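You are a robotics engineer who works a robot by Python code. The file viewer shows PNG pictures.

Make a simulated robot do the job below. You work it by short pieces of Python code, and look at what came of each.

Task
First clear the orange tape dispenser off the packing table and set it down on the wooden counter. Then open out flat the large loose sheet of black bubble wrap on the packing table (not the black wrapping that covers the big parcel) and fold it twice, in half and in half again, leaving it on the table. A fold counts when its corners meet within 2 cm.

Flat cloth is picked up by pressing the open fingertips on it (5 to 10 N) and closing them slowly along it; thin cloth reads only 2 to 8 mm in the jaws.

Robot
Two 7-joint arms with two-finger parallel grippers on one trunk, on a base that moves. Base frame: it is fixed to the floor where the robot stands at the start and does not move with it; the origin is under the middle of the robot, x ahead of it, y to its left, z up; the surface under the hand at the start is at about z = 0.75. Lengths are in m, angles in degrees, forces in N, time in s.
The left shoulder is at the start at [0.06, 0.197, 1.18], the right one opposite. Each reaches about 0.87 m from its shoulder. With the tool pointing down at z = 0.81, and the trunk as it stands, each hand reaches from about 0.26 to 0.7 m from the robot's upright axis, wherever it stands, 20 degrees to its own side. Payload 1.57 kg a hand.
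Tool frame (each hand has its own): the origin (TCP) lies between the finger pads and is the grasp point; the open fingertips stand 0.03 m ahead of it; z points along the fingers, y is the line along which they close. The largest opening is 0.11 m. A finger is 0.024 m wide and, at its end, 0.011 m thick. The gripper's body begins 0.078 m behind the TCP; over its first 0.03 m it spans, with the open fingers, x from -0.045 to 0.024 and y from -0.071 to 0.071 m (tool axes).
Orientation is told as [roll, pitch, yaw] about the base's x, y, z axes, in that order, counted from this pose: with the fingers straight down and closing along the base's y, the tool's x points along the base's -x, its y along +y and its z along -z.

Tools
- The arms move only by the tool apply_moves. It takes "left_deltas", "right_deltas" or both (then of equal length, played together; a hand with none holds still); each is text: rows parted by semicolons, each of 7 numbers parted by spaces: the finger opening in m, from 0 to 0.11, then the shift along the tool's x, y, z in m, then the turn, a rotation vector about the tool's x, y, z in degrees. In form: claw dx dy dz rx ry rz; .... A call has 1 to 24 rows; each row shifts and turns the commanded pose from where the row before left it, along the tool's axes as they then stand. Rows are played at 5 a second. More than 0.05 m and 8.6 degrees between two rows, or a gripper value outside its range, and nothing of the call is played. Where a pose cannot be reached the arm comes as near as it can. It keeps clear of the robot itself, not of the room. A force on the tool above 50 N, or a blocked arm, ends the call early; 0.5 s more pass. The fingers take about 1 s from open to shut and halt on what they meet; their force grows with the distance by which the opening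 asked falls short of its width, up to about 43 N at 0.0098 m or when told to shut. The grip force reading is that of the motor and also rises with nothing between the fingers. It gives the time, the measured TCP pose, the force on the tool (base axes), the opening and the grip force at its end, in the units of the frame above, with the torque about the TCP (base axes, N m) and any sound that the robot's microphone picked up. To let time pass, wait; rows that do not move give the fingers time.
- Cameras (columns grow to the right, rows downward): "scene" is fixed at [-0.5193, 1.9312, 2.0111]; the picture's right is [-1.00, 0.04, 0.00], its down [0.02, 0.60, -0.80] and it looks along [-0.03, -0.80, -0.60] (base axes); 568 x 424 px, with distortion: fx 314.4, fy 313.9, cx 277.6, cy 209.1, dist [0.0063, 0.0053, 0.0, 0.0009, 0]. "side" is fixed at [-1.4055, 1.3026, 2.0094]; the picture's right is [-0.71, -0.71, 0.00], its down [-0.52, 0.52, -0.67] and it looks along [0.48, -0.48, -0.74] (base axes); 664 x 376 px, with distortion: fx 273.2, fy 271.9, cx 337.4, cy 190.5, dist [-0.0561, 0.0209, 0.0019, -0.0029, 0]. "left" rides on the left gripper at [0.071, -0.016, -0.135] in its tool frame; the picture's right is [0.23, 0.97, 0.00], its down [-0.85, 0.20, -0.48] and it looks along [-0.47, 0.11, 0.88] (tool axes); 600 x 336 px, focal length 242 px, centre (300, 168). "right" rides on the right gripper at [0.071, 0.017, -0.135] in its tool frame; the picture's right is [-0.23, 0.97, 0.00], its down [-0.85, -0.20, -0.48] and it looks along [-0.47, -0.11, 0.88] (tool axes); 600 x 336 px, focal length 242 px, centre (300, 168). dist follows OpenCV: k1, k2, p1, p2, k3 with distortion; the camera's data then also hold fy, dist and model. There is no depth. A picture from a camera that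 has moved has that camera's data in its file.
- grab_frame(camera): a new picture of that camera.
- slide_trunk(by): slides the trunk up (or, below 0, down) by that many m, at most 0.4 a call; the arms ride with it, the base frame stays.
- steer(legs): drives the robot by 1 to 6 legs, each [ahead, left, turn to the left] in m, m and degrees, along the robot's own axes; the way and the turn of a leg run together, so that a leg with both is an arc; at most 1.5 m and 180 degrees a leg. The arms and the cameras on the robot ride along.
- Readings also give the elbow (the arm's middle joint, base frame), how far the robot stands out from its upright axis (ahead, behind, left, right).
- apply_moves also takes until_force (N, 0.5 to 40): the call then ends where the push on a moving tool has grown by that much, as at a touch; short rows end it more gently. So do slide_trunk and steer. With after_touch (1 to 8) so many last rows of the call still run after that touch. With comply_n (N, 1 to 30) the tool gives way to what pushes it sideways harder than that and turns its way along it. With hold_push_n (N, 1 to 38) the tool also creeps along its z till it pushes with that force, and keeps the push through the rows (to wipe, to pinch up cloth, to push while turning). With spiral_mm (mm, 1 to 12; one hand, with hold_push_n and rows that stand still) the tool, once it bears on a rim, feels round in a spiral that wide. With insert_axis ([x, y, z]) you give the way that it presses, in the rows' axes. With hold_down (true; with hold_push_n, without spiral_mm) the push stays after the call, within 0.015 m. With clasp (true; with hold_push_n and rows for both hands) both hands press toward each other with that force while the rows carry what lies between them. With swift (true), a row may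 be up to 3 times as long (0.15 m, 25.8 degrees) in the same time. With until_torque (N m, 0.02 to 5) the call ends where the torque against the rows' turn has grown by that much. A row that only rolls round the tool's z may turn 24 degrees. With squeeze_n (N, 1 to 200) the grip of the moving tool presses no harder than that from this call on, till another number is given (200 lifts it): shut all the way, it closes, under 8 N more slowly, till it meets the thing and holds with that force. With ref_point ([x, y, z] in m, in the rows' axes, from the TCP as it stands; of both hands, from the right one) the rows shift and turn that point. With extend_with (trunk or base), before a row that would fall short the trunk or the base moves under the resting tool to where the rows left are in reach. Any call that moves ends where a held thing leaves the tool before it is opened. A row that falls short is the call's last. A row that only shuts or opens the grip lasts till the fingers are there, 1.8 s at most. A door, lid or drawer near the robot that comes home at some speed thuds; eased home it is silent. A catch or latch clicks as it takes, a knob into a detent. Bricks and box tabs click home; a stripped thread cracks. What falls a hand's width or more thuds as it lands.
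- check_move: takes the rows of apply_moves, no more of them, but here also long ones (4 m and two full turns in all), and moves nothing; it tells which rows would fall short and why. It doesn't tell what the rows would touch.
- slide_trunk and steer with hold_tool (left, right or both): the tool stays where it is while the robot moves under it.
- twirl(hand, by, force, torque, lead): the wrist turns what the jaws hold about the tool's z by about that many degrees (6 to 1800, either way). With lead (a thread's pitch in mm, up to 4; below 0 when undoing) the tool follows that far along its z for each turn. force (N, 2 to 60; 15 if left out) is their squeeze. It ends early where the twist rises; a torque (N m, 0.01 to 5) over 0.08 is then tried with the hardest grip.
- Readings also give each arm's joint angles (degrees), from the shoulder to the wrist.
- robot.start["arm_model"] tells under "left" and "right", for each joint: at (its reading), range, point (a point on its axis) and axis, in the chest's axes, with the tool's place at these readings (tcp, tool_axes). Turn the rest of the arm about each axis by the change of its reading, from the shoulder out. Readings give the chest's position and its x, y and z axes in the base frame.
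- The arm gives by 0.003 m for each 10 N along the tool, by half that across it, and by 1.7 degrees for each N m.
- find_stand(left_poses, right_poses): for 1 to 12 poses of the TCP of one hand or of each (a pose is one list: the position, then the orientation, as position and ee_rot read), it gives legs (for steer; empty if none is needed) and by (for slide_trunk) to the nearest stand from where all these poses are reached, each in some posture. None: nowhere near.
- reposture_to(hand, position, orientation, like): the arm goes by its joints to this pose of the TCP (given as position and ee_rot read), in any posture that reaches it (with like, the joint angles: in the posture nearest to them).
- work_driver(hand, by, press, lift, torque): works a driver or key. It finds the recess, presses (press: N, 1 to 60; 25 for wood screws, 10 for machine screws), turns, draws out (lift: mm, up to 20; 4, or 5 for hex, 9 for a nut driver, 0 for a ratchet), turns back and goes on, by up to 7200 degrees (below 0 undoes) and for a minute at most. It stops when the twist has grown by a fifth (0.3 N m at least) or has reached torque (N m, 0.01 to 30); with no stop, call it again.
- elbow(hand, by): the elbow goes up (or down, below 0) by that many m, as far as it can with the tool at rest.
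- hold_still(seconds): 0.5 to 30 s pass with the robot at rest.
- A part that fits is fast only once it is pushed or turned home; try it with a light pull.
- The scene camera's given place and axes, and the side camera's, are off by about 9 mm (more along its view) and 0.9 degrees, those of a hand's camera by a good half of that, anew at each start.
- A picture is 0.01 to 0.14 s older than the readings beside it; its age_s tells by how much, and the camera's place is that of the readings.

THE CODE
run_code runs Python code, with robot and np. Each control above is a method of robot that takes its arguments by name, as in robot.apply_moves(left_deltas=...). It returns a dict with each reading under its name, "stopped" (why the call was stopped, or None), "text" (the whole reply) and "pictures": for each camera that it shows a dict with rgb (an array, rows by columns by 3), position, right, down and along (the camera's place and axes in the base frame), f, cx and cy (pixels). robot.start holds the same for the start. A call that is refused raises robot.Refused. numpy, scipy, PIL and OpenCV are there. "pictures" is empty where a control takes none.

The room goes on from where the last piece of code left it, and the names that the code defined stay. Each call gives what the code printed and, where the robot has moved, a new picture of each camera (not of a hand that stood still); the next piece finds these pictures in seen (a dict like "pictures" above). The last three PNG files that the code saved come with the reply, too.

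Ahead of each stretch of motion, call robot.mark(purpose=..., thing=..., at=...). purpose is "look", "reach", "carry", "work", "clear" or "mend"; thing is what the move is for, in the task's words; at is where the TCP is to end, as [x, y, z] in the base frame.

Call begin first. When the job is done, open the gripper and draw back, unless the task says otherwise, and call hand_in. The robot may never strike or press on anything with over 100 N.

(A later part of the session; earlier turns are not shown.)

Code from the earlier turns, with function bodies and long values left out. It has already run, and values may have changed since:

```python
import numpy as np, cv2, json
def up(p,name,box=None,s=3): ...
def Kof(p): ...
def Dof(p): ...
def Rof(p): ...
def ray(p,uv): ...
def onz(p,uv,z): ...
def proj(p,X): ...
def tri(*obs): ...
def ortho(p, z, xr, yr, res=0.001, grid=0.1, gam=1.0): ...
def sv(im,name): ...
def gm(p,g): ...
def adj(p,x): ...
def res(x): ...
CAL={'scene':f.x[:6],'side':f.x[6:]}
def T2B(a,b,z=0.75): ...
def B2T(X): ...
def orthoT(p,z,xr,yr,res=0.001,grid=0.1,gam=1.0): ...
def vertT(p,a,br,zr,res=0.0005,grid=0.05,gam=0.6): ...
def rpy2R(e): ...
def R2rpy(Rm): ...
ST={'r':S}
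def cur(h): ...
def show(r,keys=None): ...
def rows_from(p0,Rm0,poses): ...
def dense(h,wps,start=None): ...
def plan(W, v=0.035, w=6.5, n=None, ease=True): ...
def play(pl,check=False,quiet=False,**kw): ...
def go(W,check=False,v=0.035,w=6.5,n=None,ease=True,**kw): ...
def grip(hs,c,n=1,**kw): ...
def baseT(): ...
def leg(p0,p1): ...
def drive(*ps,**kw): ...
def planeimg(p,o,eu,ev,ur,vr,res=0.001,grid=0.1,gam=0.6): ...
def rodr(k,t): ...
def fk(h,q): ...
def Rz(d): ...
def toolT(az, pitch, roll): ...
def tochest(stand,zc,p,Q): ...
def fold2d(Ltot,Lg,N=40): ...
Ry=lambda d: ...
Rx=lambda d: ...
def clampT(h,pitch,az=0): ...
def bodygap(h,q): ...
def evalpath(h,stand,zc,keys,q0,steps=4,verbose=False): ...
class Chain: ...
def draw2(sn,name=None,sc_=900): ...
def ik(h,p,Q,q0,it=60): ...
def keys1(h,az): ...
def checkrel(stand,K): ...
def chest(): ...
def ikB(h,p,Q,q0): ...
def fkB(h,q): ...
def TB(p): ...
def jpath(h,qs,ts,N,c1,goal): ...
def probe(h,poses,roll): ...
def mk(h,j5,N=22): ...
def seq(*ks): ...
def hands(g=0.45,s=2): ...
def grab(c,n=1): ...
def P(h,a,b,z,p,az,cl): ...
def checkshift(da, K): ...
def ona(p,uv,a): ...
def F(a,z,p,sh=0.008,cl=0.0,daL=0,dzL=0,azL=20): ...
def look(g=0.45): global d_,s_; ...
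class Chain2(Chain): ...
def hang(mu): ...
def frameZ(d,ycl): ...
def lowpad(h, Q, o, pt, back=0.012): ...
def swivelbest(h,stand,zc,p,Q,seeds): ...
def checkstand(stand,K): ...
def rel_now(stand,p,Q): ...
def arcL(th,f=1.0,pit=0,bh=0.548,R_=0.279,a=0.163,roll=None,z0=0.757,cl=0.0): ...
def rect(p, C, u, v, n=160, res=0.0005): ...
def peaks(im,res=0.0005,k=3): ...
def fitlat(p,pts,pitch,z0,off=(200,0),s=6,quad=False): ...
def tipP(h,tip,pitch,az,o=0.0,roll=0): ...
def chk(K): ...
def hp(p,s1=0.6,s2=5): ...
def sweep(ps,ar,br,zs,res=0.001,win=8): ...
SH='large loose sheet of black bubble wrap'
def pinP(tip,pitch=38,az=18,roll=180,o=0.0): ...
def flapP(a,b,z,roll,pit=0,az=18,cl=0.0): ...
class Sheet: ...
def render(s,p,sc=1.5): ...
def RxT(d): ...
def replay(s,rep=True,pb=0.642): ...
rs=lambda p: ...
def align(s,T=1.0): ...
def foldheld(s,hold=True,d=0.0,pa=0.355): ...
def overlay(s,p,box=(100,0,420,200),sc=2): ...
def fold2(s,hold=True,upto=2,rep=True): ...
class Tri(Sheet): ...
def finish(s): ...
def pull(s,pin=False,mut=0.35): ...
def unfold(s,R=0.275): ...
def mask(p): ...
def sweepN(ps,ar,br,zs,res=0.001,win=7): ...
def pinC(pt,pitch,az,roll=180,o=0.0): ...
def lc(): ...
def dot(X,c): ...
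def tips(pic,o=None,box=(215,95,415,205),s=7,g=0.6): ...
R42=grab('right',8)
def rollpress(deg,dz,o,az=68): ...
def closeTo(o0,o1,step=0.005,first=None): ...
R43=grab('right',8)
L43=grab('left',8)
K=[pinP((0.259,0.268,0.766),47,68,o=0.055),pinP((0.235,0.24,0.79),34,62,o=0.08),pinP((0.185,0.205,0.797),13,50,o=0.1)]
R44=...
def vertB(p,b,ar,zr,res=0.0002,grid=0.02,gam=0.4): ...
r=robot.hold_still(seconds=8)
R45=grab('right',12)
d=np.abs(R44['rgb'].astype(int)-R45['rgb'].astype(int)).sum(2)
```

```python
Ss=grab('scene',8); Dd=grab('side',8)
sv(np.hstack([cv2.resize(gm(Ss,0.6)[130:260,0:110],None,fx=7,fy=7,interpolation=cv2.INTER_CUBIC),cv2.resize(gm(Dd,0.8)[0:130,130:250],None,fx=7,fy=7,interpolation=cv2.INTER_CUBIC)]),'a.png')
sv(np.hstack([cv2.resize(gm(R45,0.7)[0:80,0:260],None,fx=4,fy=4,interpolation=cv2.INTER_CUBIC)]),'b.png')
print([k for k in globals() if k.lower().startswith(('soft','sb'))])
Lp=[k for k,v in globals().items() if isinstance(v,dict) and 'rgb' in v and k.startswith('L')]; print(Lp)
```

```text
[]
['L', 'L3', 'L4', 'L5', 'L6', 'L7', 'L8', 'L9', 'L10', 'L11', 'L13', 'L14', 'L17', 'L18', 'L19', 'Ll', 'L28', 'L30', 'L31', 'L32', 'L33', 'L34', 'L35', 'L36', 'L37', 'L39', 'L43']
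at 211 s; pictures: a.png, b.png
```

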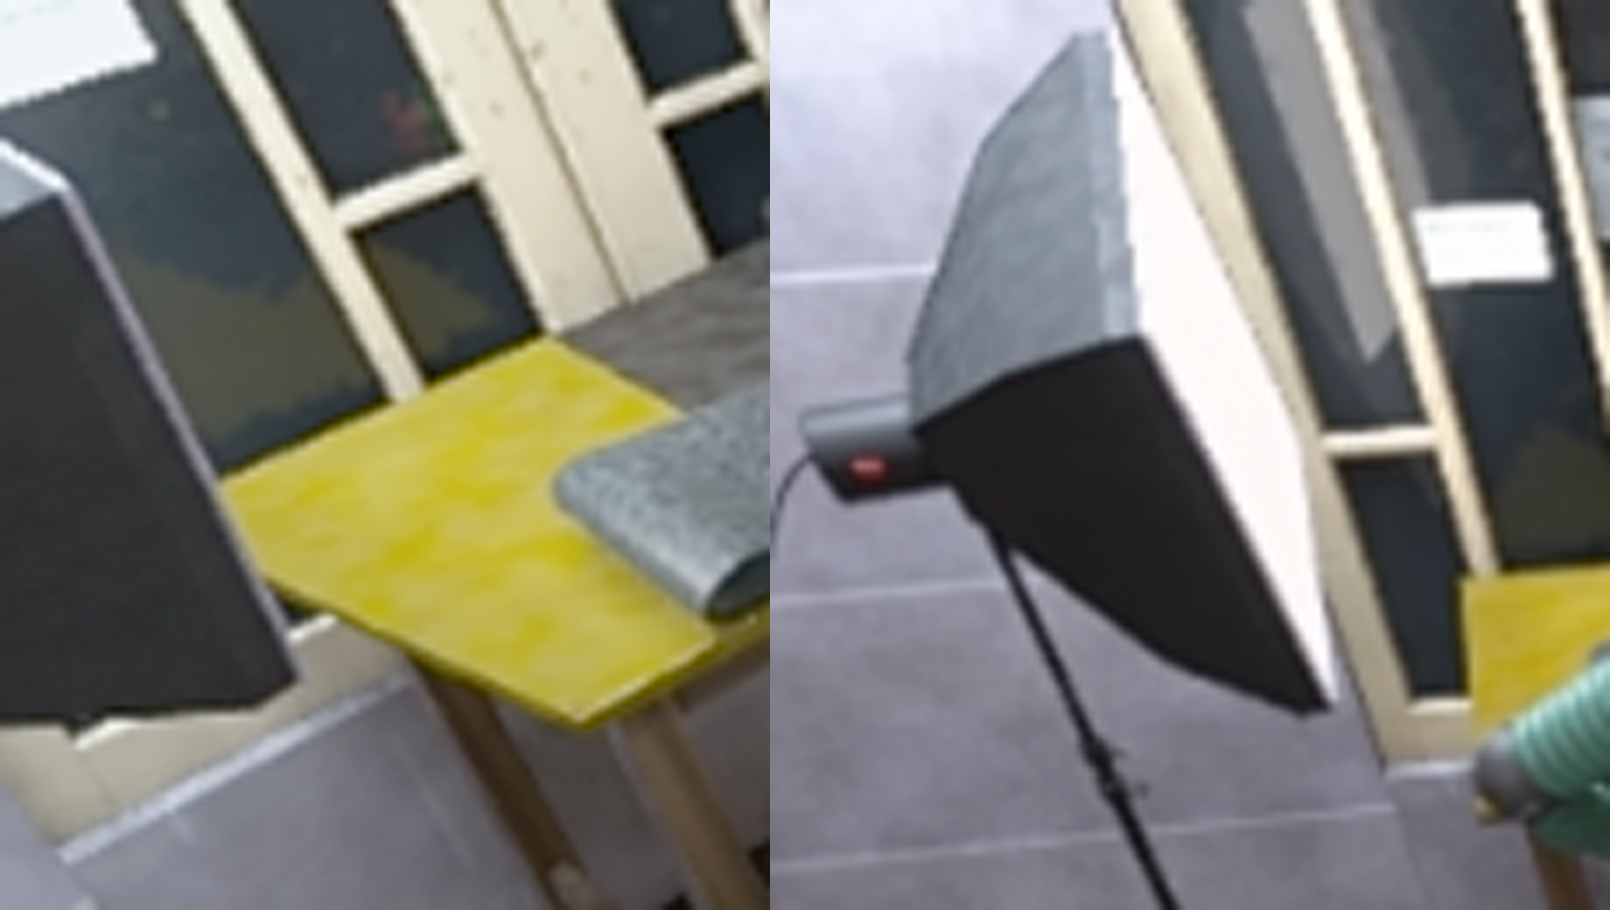

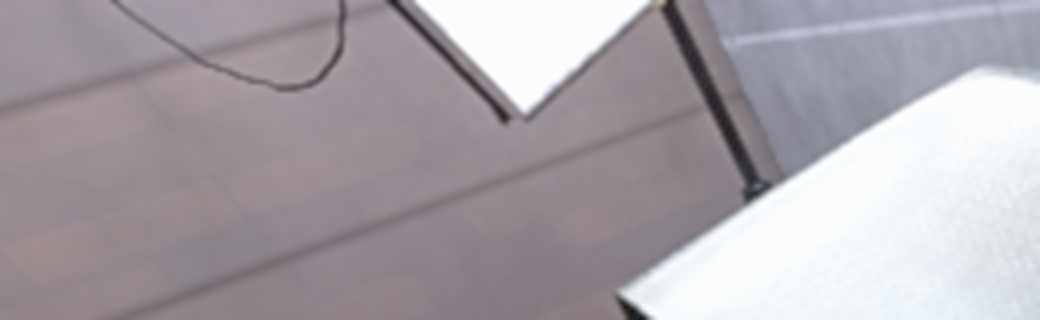

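```python
show(ST['r'])
s0=grab('scene',4); d0=grab('side',4); R46=grab('right',3); L46=grab('left',3)
a=cv2.resize(gm(s0,0.5)[110:290,0:230],None,fx=5,fy=5,interpolation=cv2.INTER_CUBIC)
sv(a,'a.png')
sv(np.vstack([cv2.resize(gm(p,0.45),None,fx=2,fy=2,interpolation=cv2.INTER_CUBIC) for p in (L46,R46)]),'b.png')
sv(np.vstack([cv2.resize(gm(s0,0.7),(1136,848)),cv2.resize(gm(d0,0.7),(1136,643))]),'c.png')
```

```text
t 210.6 stopped: None base [-0.1294, 0.2728, -25.4] chest z 1.1797
  left T [0.197  0.4147 0.779 ] rpy [84.7, -14.0, -142.2] F [-0.2, -0.1, 0.2] open 0.0057 gf 25.7 q [75.3, 114.1, 35.2, 99.9, -94.4, -43.8, -105.4]
  right T [0.1682 0.1842 0.8136] rpy [0.3, 76.8, -166.1] F [-0.5, -0.2, 0.0] open 0.0996 gf 0.0 q [99.5, 131.7, 35.9, 121.9, -43.8, -11.9, 72.3]
   left_mean force: [0.0, 0.08, -0.03] | right_mean force: [0.01, -0.08, -0.07]
at 211 s; pictures: a.png, b.png, c.png
```

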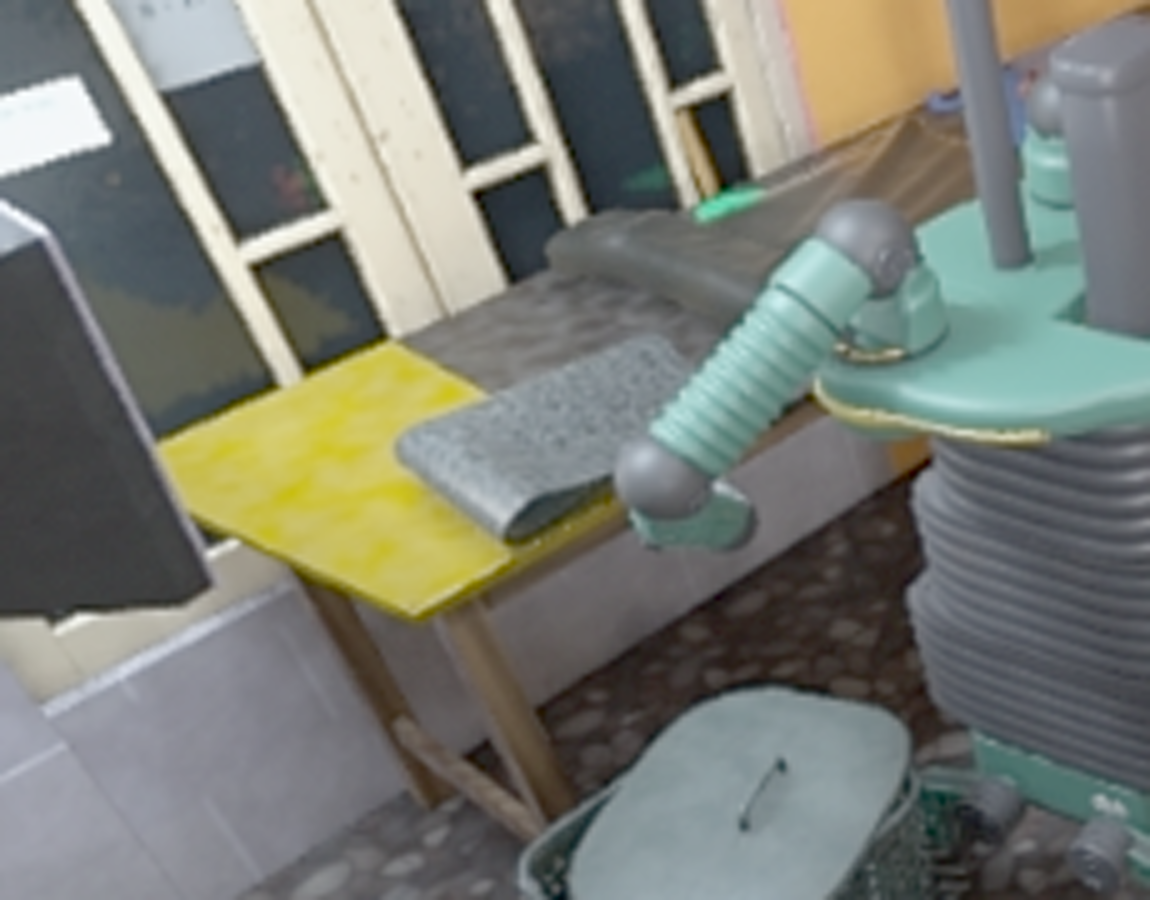

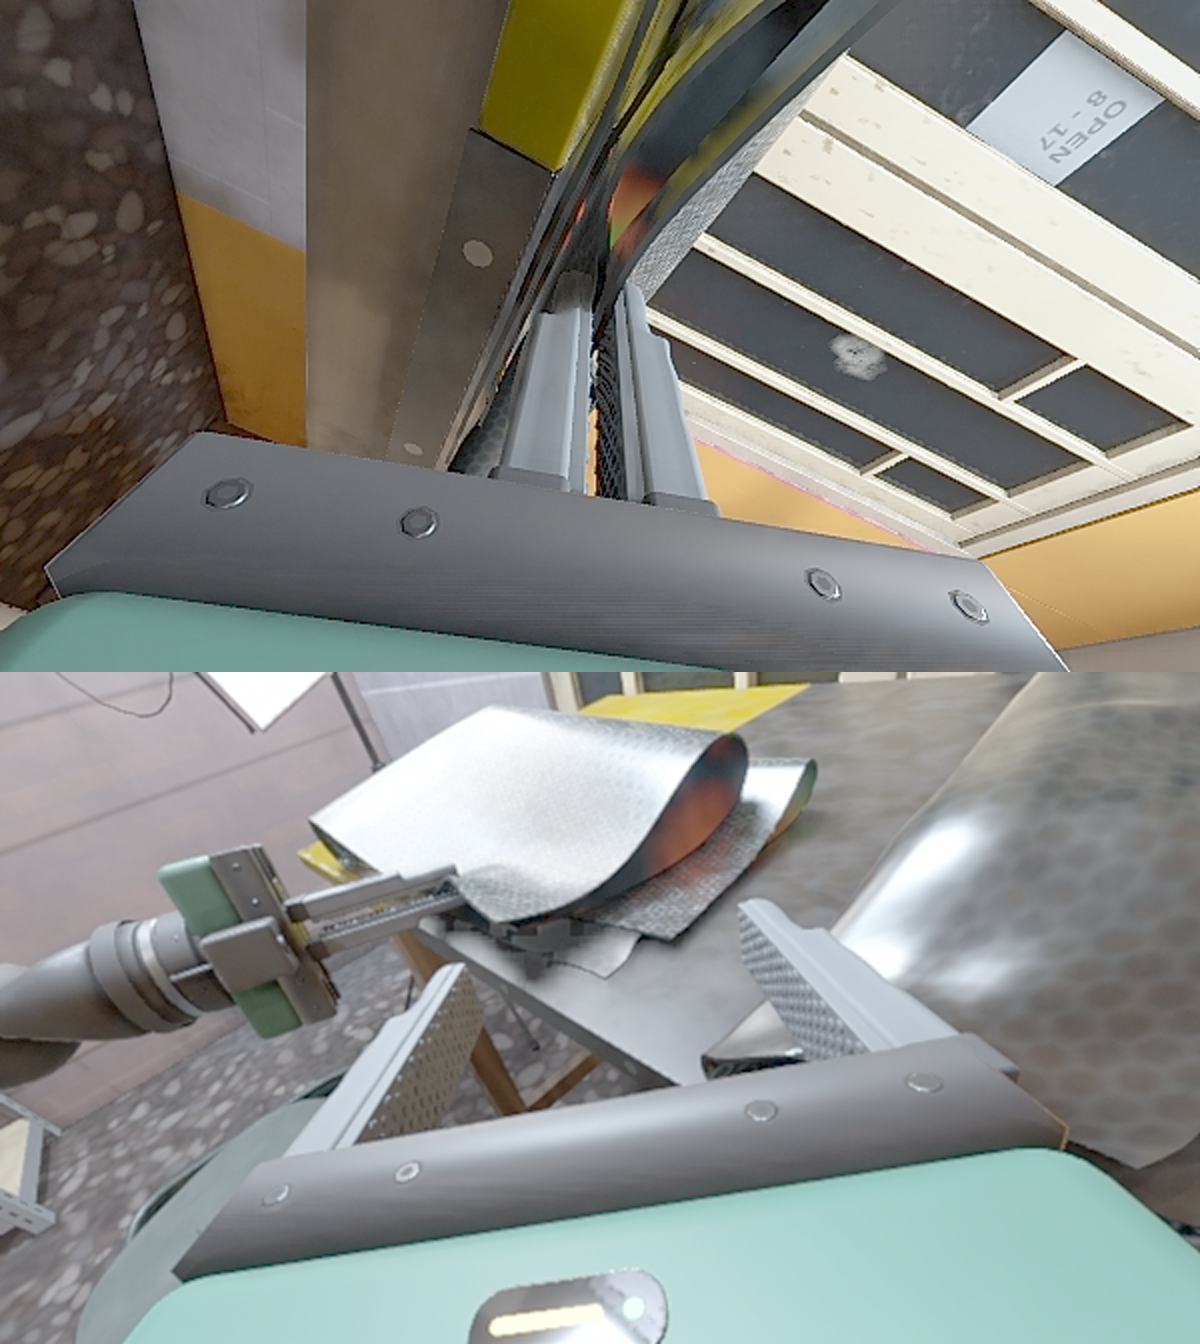

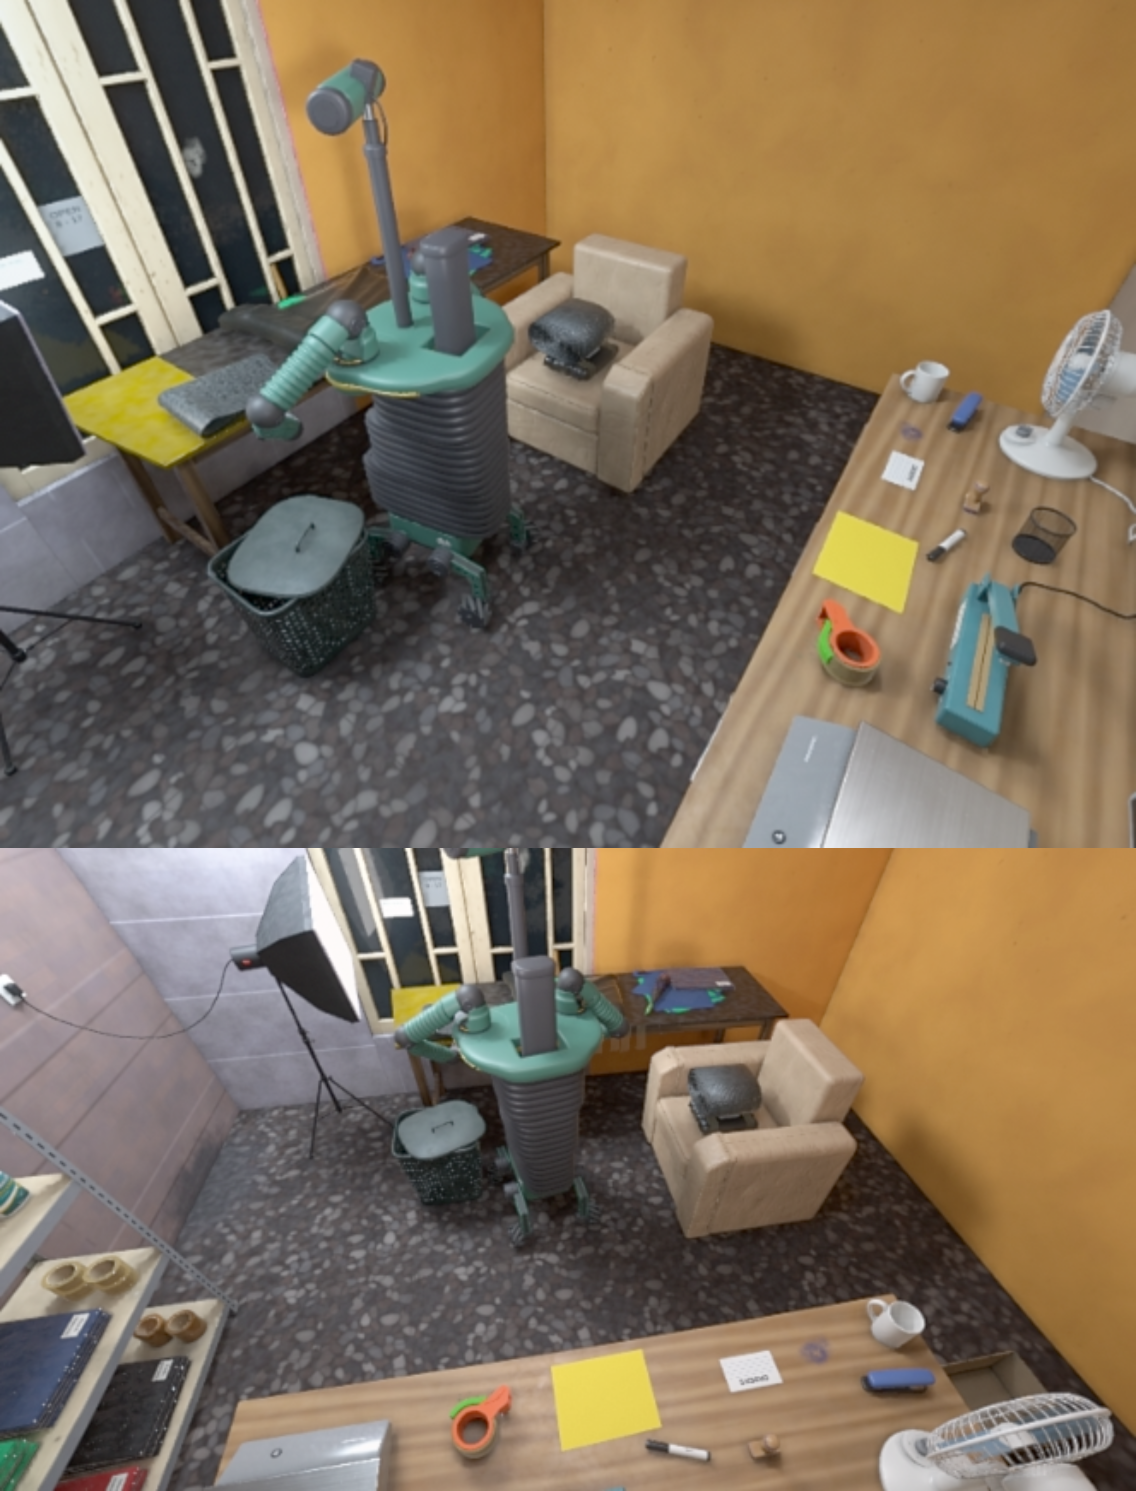

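```python
X,e=tri((s0,(42,227.5)),(d0,(210.5,101)),(R46,(131,30))); print('softbox corner',np.round(B2T(X),3),np.round(e,3))
X,e=tri((s0,(42,227.5)),(R46,(131,30))); print('softbox corner',np.round(B2T(X),3),np.round(e,3))
up(gm(R46,0.6),'a.png',(140,0,430,170),5)
up(gm(d0,0.7),'b.png',(130,0,300,130),7)
for nm,uv,z in (('L1',(304,152),0.754),('L2',(335,134),0.757)):
    print(nm,np.round(B2T(onz(R46,np.array(uv)-[2.8,-3],z)),3))
```

```text
softbox corner [0.255 0.917 0.866] [0.004 0.004 0.006]
softbox corner [0.254 0.919 0.865] [0.004 0.004]
L1 [0.22  0.258 0.754]
L2 [0.259 0.247 0.757]
at 211 s; pictures: a.png, b.png
```

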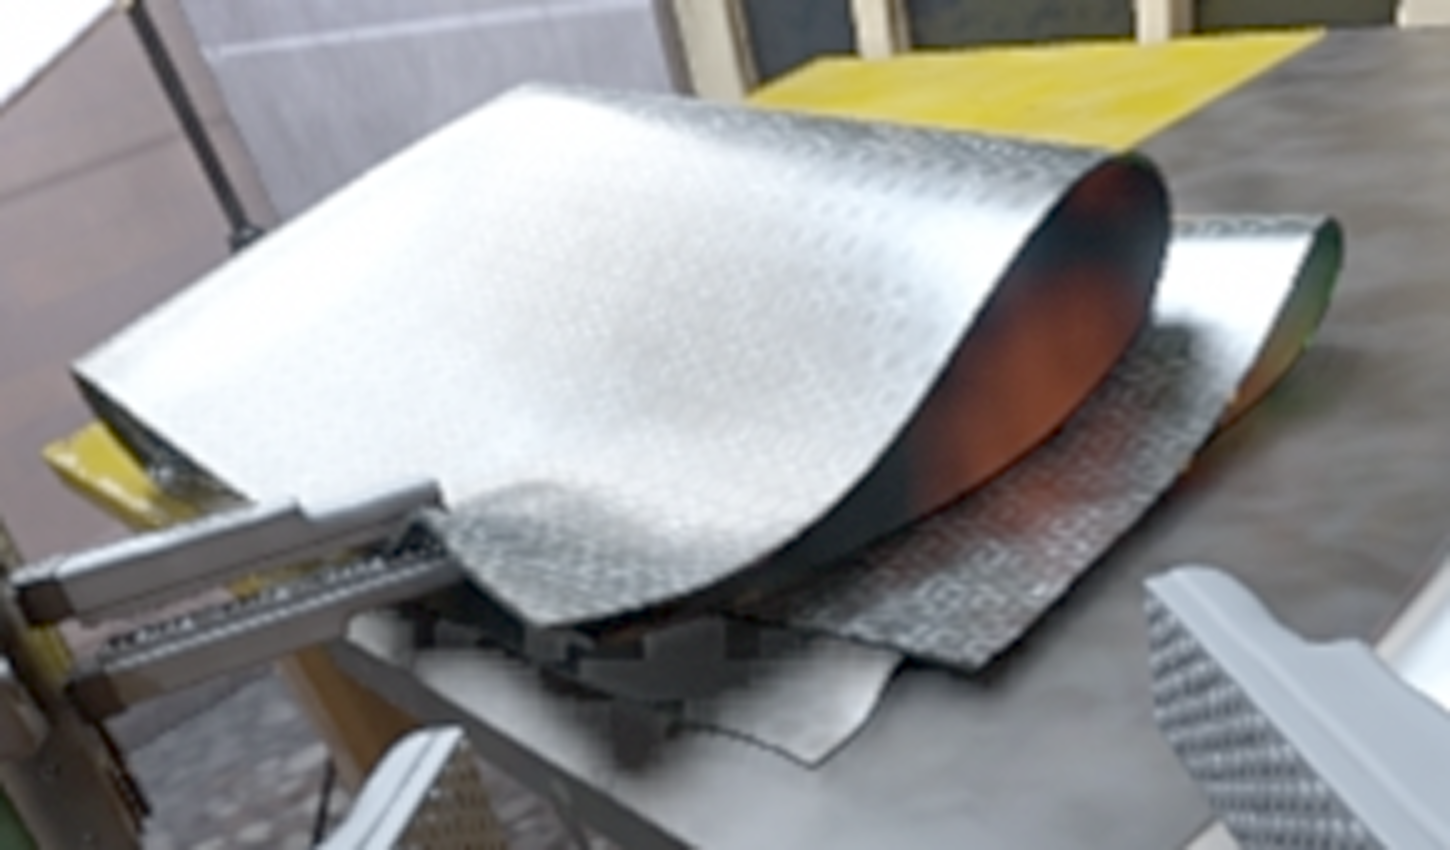

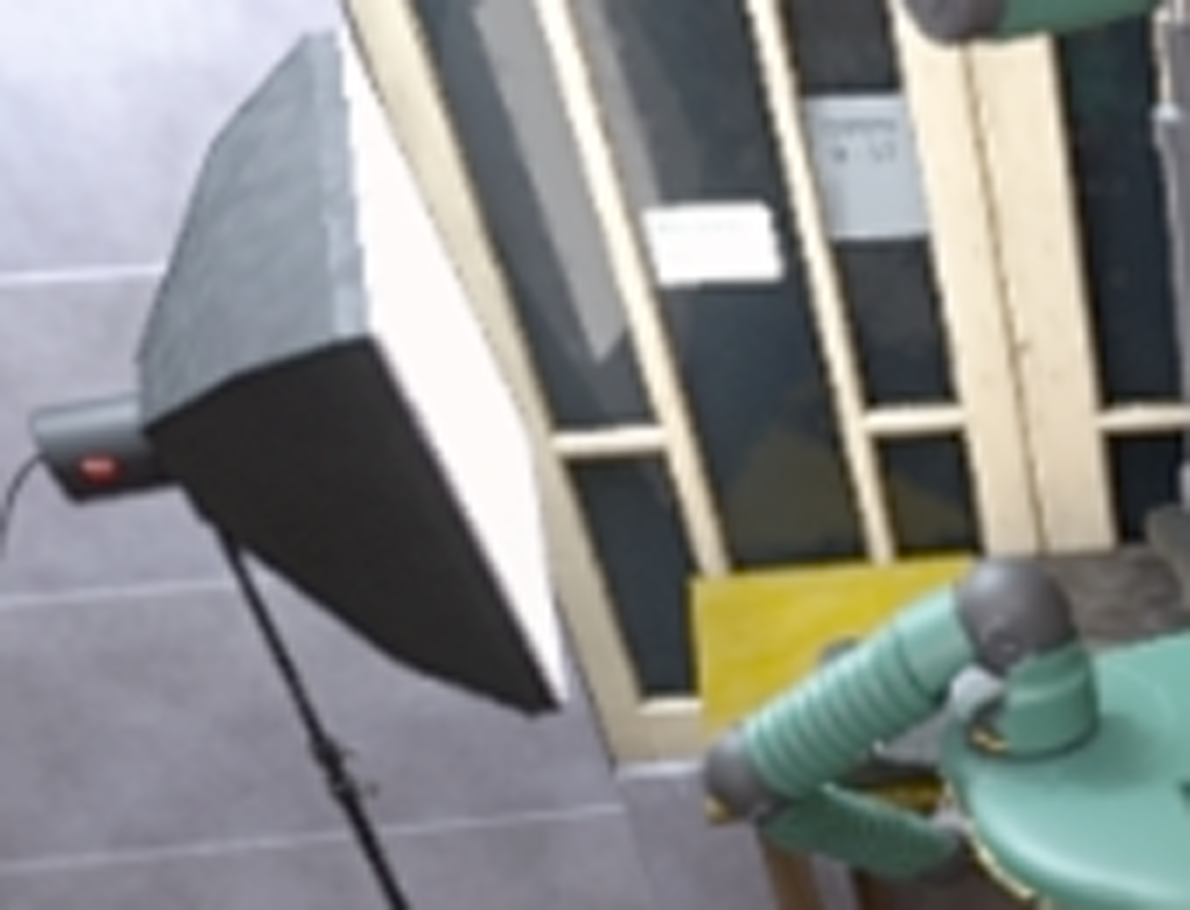

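```python
for nm in ('R43','R44','R45','R46'):
    if nm in globals():
        p=globals()[nm]; print(nm,np.round(B2T(p['position']),3),np.round(B2T(p['along']),3), p['cx'],p['cy'],p['f'])
print(CAL.keys())
sv(np.vstack([cv2.resize(gm(p,0.6)[0:170,140:430],None,fx=4,fy=4,interpolation=cv2.INTER_CUBIC) for p in (R44,R45)]),'a.png')
im=orthoT(R46,0.755,(0.15,0.5),(0.15,0.5),0.0004,0.05,0.6)
sv(im,'b.png')
```

```text
R43 [0.255 0.214 0.931] [-0.004  0.289 -0.957] 300.0 168.0 241.8
R44 [0.106 0.085 0.916] [ 0.4    0.643 -0.653] 300.0 168.0 241.8
R45 [0.106 0.085 0.916] [ 0.399  0.643 -0.654] 300.0 168.0 241.8
R46 [0.106 0.085 0.916] [ 0.399  0.643 -0.654] 300.0 168.0 241.8
dict_keys(['scene', 'side'])
at 211 s; pictures: a.png, b.png
```

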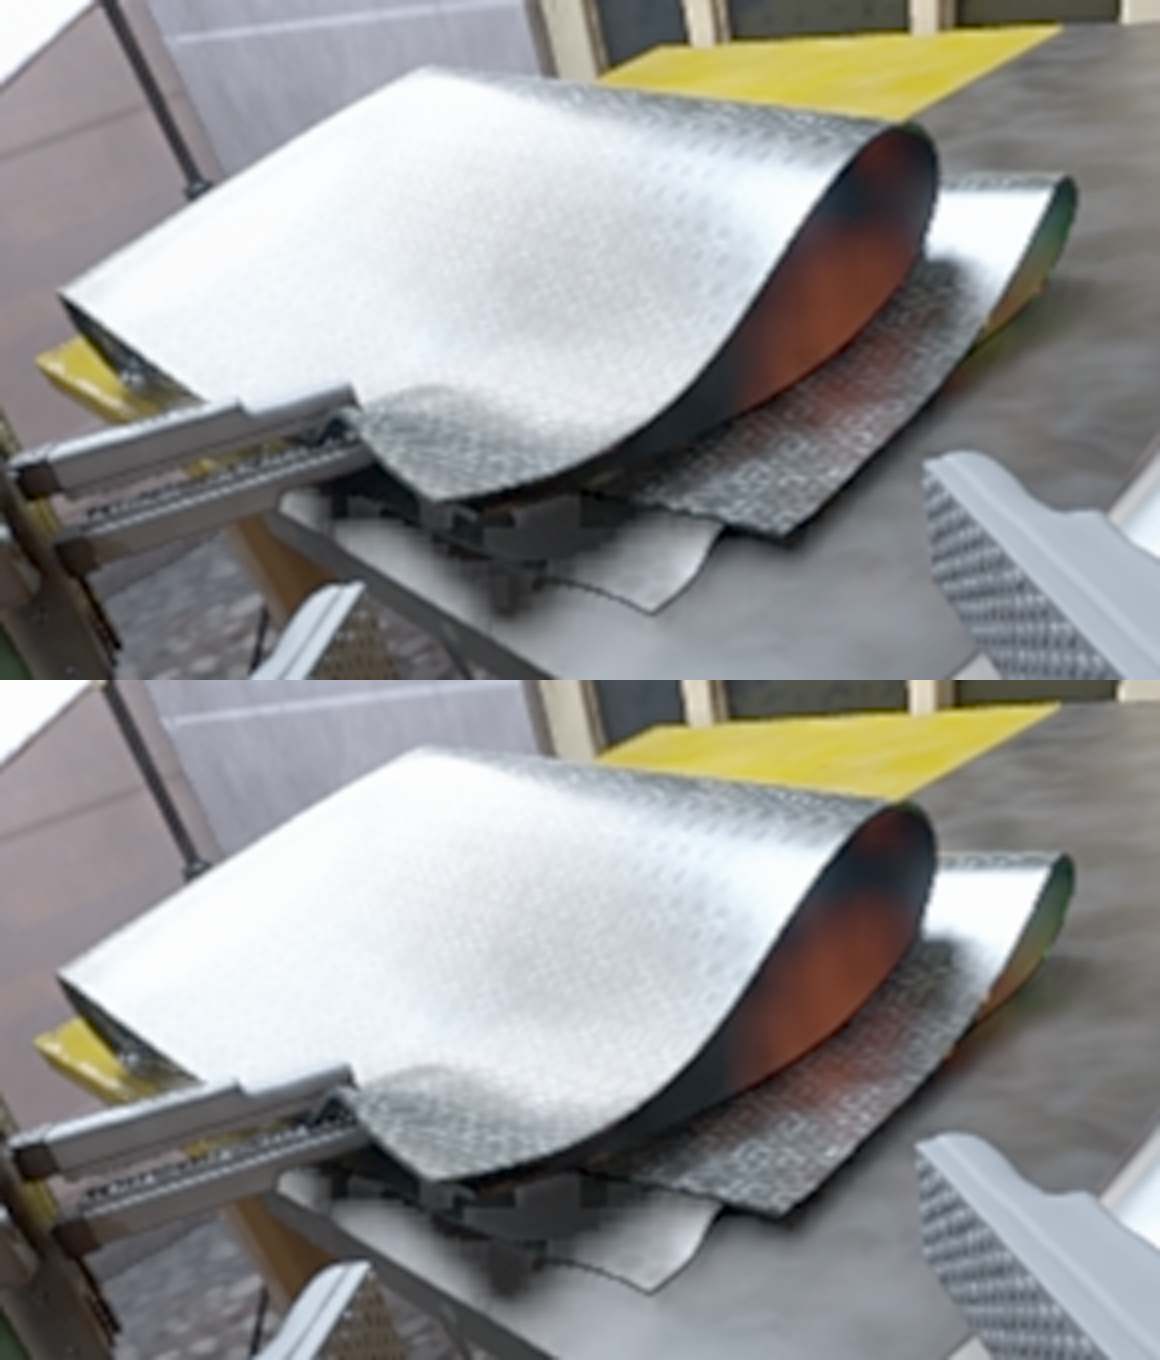

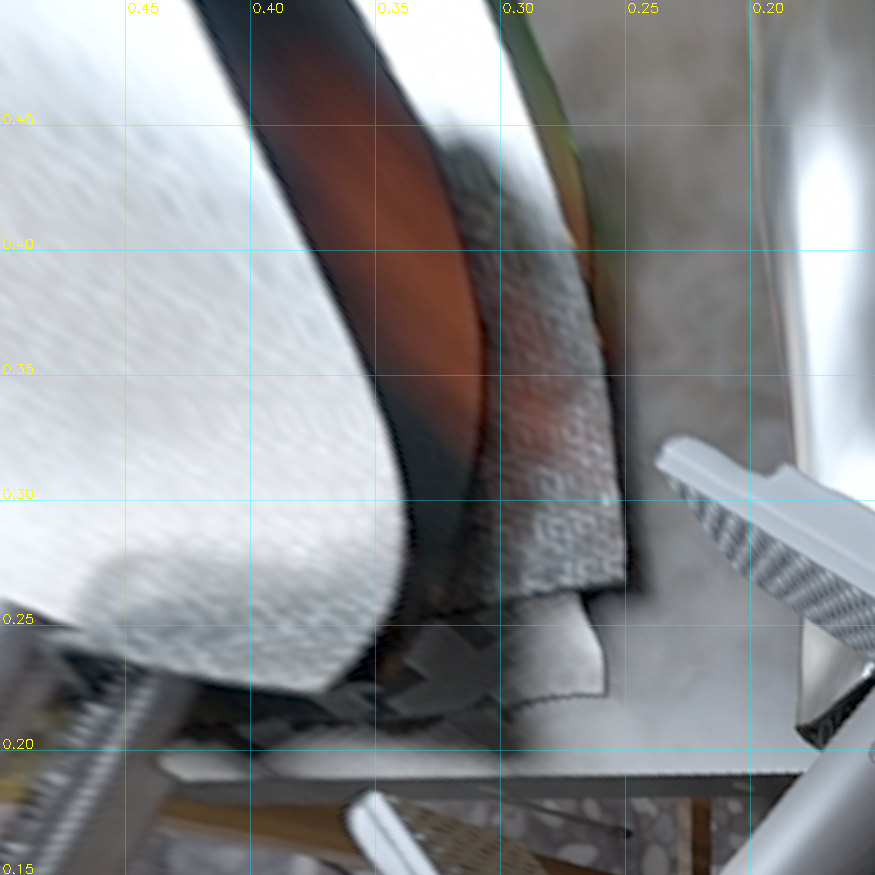

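```python
WL=[flapP(0.199,0.418,0.86,162,8),flapP(0.2,0.46,0.955,145,0)]
WR=[pinP((0.200,0.235,0.797),25,38,180,0.04),pinP((0.222,0.292,0.772),38,25,180,0.0)]
r=go({'left':WL,'right':WR},check=True)
KL=WL+[flapP(0.2,0.5,1.02,110,0),flapP(0.2,0.62,1.02,85,0),flapP(0.2,0.72,0.96,55,0),flapP(0.2,0.775,0.87,22,0),flapP(0.2,0.795,0.80,3,0),flapP(0.2,0.832,0.757,0,0)]
print(chk({'left':KL}))
for b in (0.2,0.3,0.4,0.5):
  for pit,az in ((70,20),(50,25),(38,35)):
    t=chk({'right':[pinP((0.3,0.25,0.85),45,25),pinP((0.41,b,0.757),pit,az)]})
    print(b,pit,az,t[:230].replace('\n',' '))
print([l for l in ST['r']['text'].split('\n') if 'stand' in l or 'out' in l])
```

```text
8 every row is in reach
every row is in reach
0.2 70 20 every row is in reach
0.2 50 25 every row is in reach
0.2 38 35 every row is in reach
0.3 70 20 every row is in reach
0.3 50 25 every row is in reach
0.3 38 35 every row is in reach
0.4 70 20 right hand would fall short: row 2 (row 2: the arm is stretched; short by 0.033 m and 4.0 degrees; no clear posture reaches the last pose from here; it does with the base 0.071 m ahead and 0.071 to the left; with extend_with the r
0.4 50 25 every row is in reach
0.4 38 35 every row is in reach
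0.5 70 20 right hand would fall short: row 2 (row 2: the arm is stretched; short by 0.091 m and 7.0 degrees; no clear posture reaches the last pose from here; it does with the base 0.141 m ahead and 0.141 to the left; with extend_with the r
0.5 50 25 right hand would fall short: row 2 (row 2: the arm is stretched; short by 0.046 m and 1.0 degrees; no clear posture reaches the last pose from here; it does with the base 0.1 m ahead and 0.0 to the left and the trunk moved by -0.1
0.5 38 35 right hand would fall short: row 2 (row 2: the arm is stretched; short by 0.013 m and 1.0 degrees; the last pose is in reach with the trunk moved by -0.05 m; with extend_with the robot looks for a place from which the rows are in 
['stands out: [0.54, 0.316, 0.523, 0.488]']
at 211 s; pictures: scene, side
```

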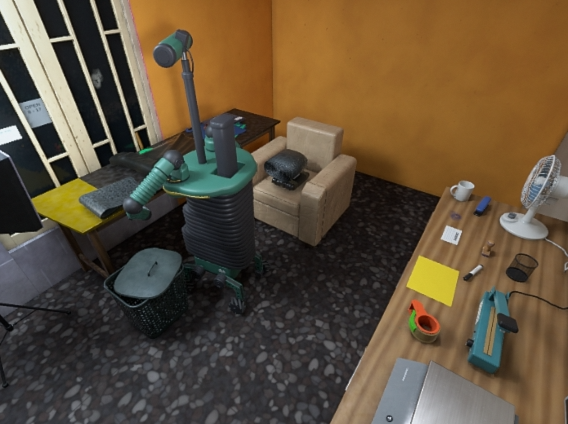

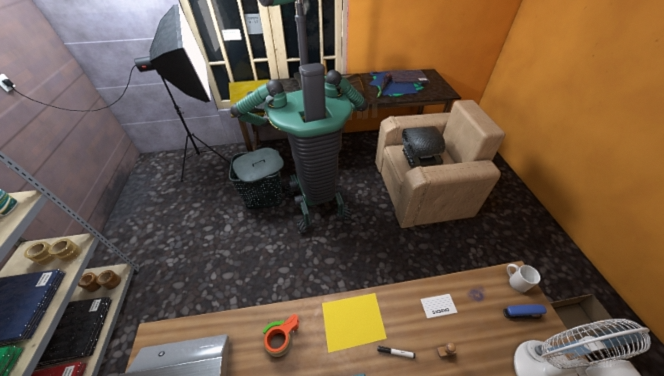

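```python
robot.mark(purpose='mend',thing=SH,at=[float(x) for x in WL[-1][0]])
r=go({'left':WL,'right':WR},v=0.03,w=6)
R47=grab('right',3)
sv(cv2.resize(gm(R47,0.55),None,fx=2.4,fy=2.4,interpolation=cv2.INTER_CUBIC),'b.png')
look()
sv(orthoT(R47,0.755,(0.15,0.5),(0.15,0.5),0.0004,0.05,0.6),'c.png')
```

```text
t 214.4 stopped: None base [-0.1294, 0.2728, -25.4] chest z 1.1792
  left T [0.1973 0.4595 0.9543] rpy [106.0, -31.7, -147.9] F [-0.3, 0.1, -0.3] open 0.0056 gf 25.9 q [83.9, 103.2, 43.2, 116.3, -96.0, -52.0, -84.8]
  right T [0.2071 0.2863 0.8007] rpy [0.1, 52.0, 168.5] F [-0.5, 0.4, 0.3] open 0.0 gf 27.2 q [26.3, 113.5, 61.3, 115.4, 2.2, -78.4, 97.7]
   left joints allow a turn about the tool's z of: [90.0, -250.0] | right joints allow a turn about the tool's z of: [0.0, -190.0]
at 214 s; pictures: scene, right, left, side, b.png, a.png, c.png
```

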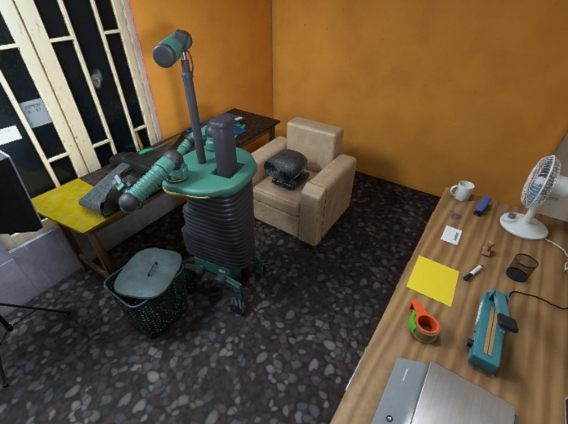

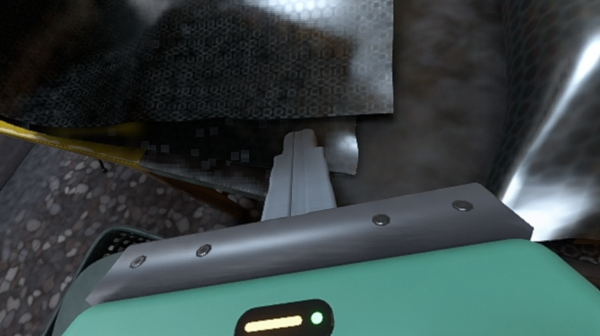

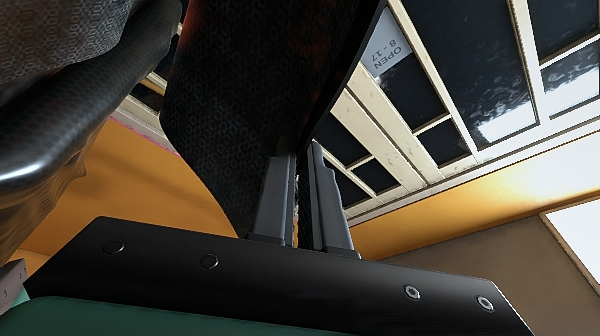

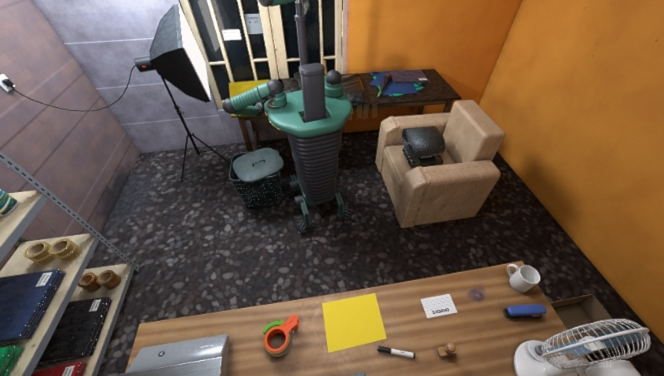

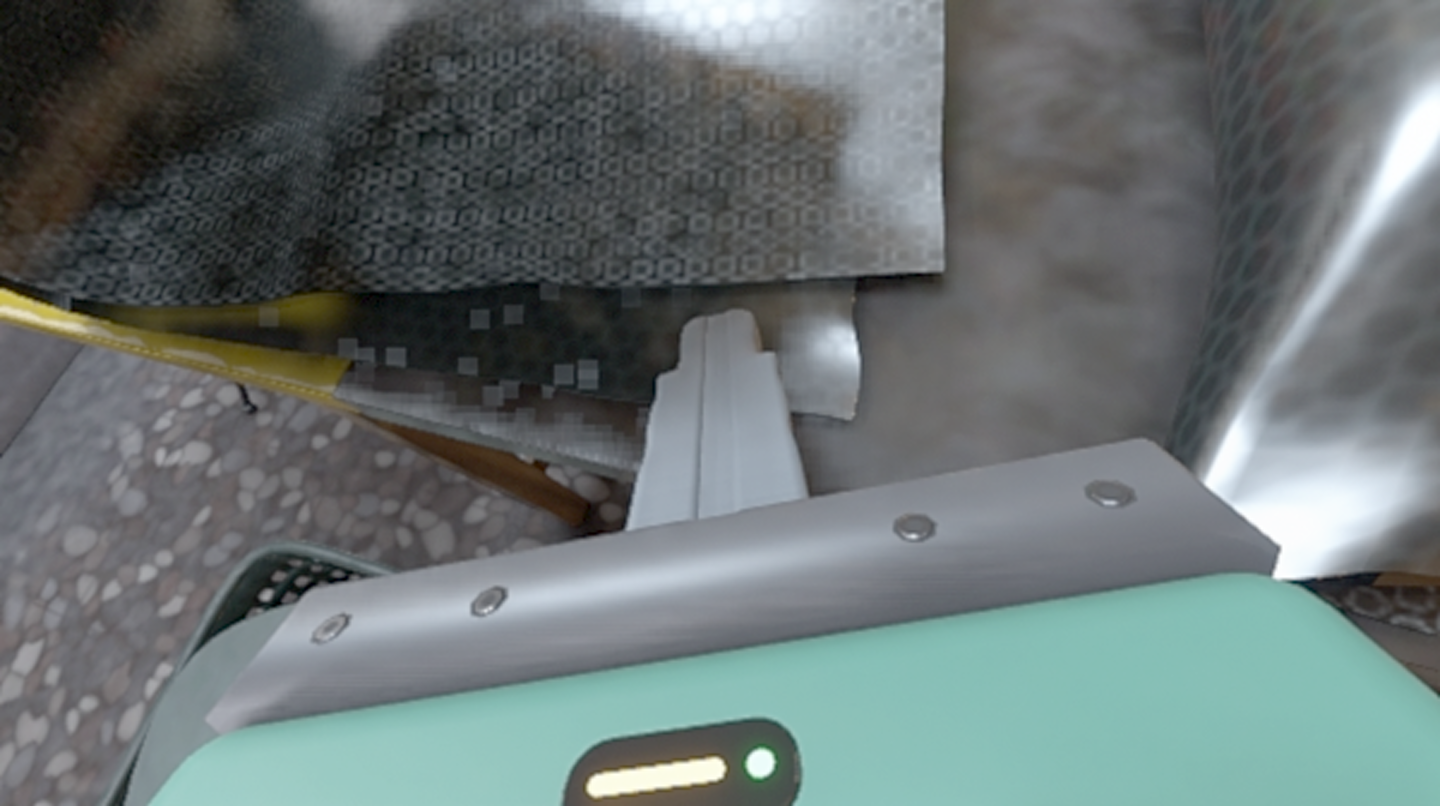

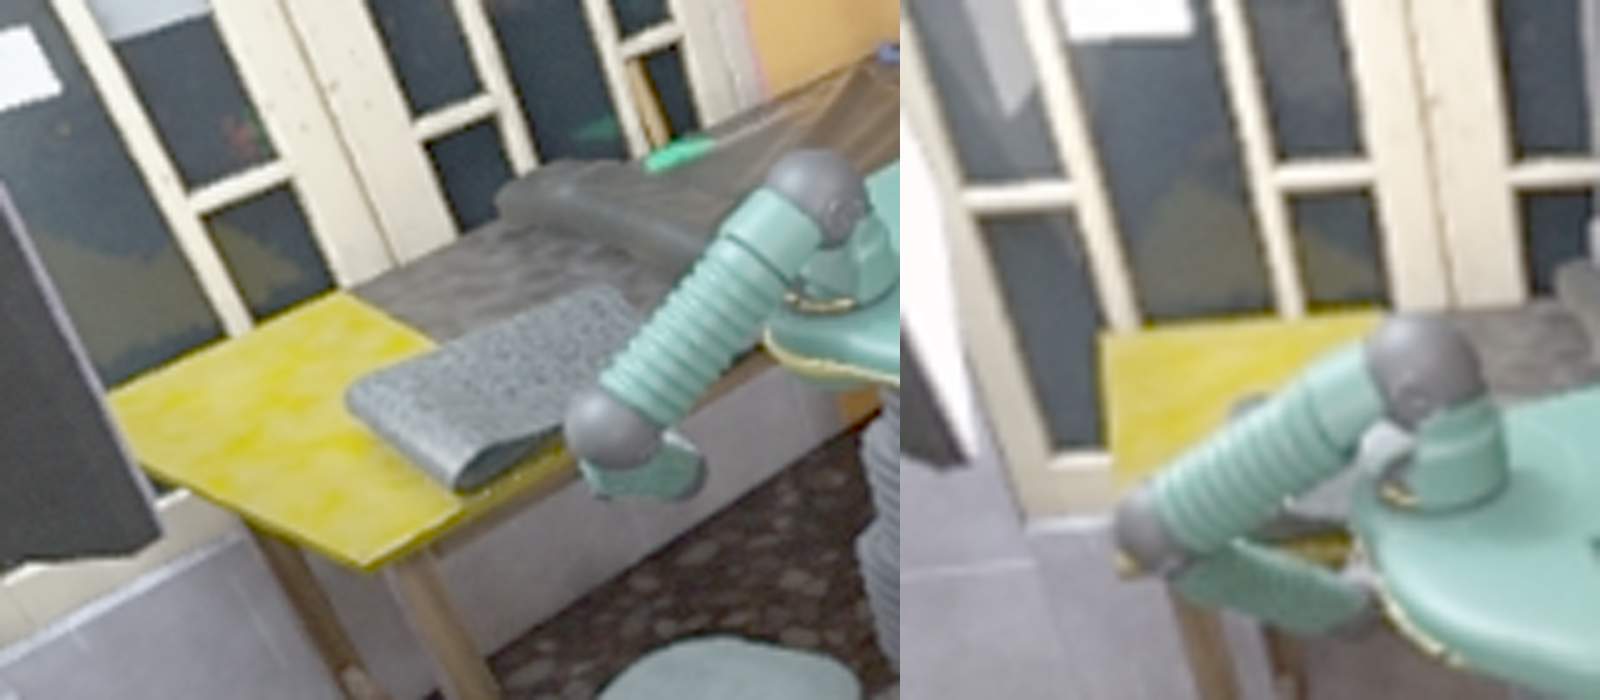

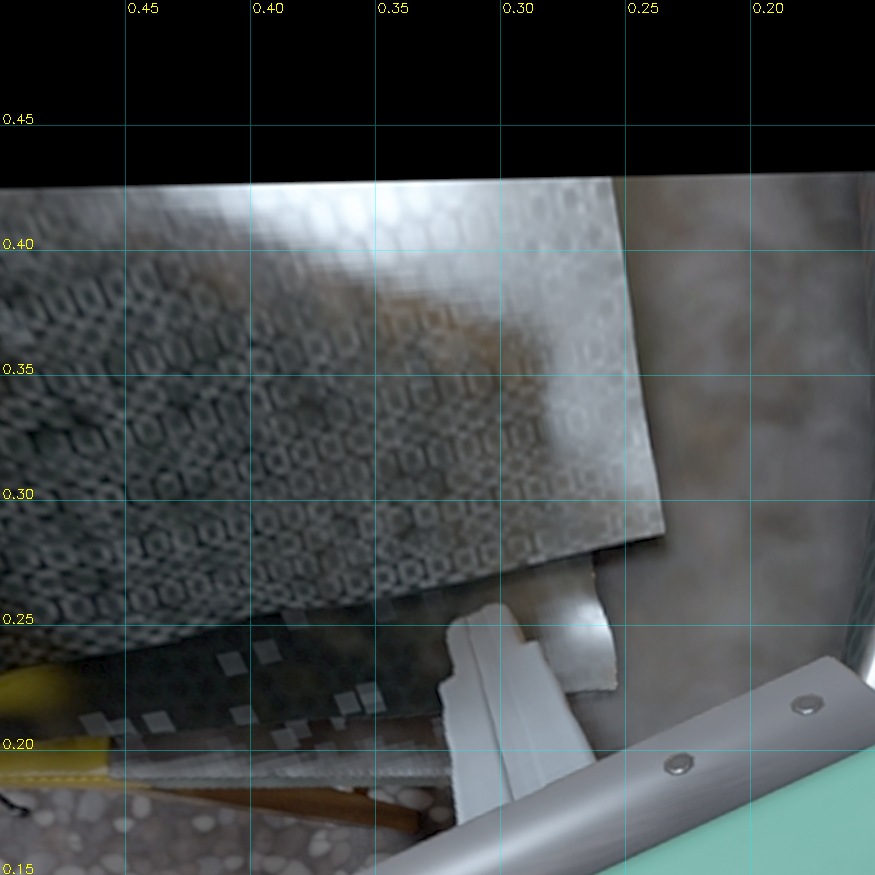

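```python
W=[pinP((0.227,0.294,0.760),38,25),pinP((0.227,0.294,0.7505),38,25)]
robot.mark(purpose='mend',thing=SH,at=[float(x) for x in W[-1][0]])
r=play({'right':[W[0],pinP((0.227,0.294,0.756),38,25),pinP((0.227,0.294,0.7535),38,25),pinP((0.227,0.294,0.7518),38,25)]},until_force=2.5)
def tip():
    p,Q=cur('right'); return B2T(p+Q@np.array([-0.012,0,0.03]))
print(np.round(tip(),4), r['right_mean force'] if 'right_mean force' in r else '')
R48=grab('right',3)
sv(orthoT(R48,0.755,(0.15,0.5),(0.15,0.5),0.0004,0.05,0.6),'c.png')
```

```text
t 216.3 stopped: stopped in row 4 (right hand): the force on the tool changed by as much as was asked; the commanded pose now lies on the row's line, as far along as the tool got base [-0.1294, 0.2728, -25.4] chest z 1.1793
  left T [0.1973 0.4588 0.9568] rpy [106.0, -31.7, -147.9] F [0.3, 0.5, -1.2] open 0.0056 gf 25.5 q [83.9, 103.1, 43.2, 116.3, -96.0, -52.0, -84.6]
  right T [0.2127 0.2864 0.7814] rpy [0.2, 52.2, 168.5] F [-1.0, -0.5, 2.2] open 0.0 gf 26.9 q [26.0, 114.8, 60.0, 111.9, 0.4, -76.0, 98.6]
   right joints allow a turn about the tool's z of: [0.0, -180.0] | stopped in row 4 (right hand): the force on the tool changed by as much as was asked; the commanded pose now lies on the row's line, as far along as the tool got
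[0.2275 0.2932 0.7535]
at 216 s; pictures: scene, right, side, c.png
```

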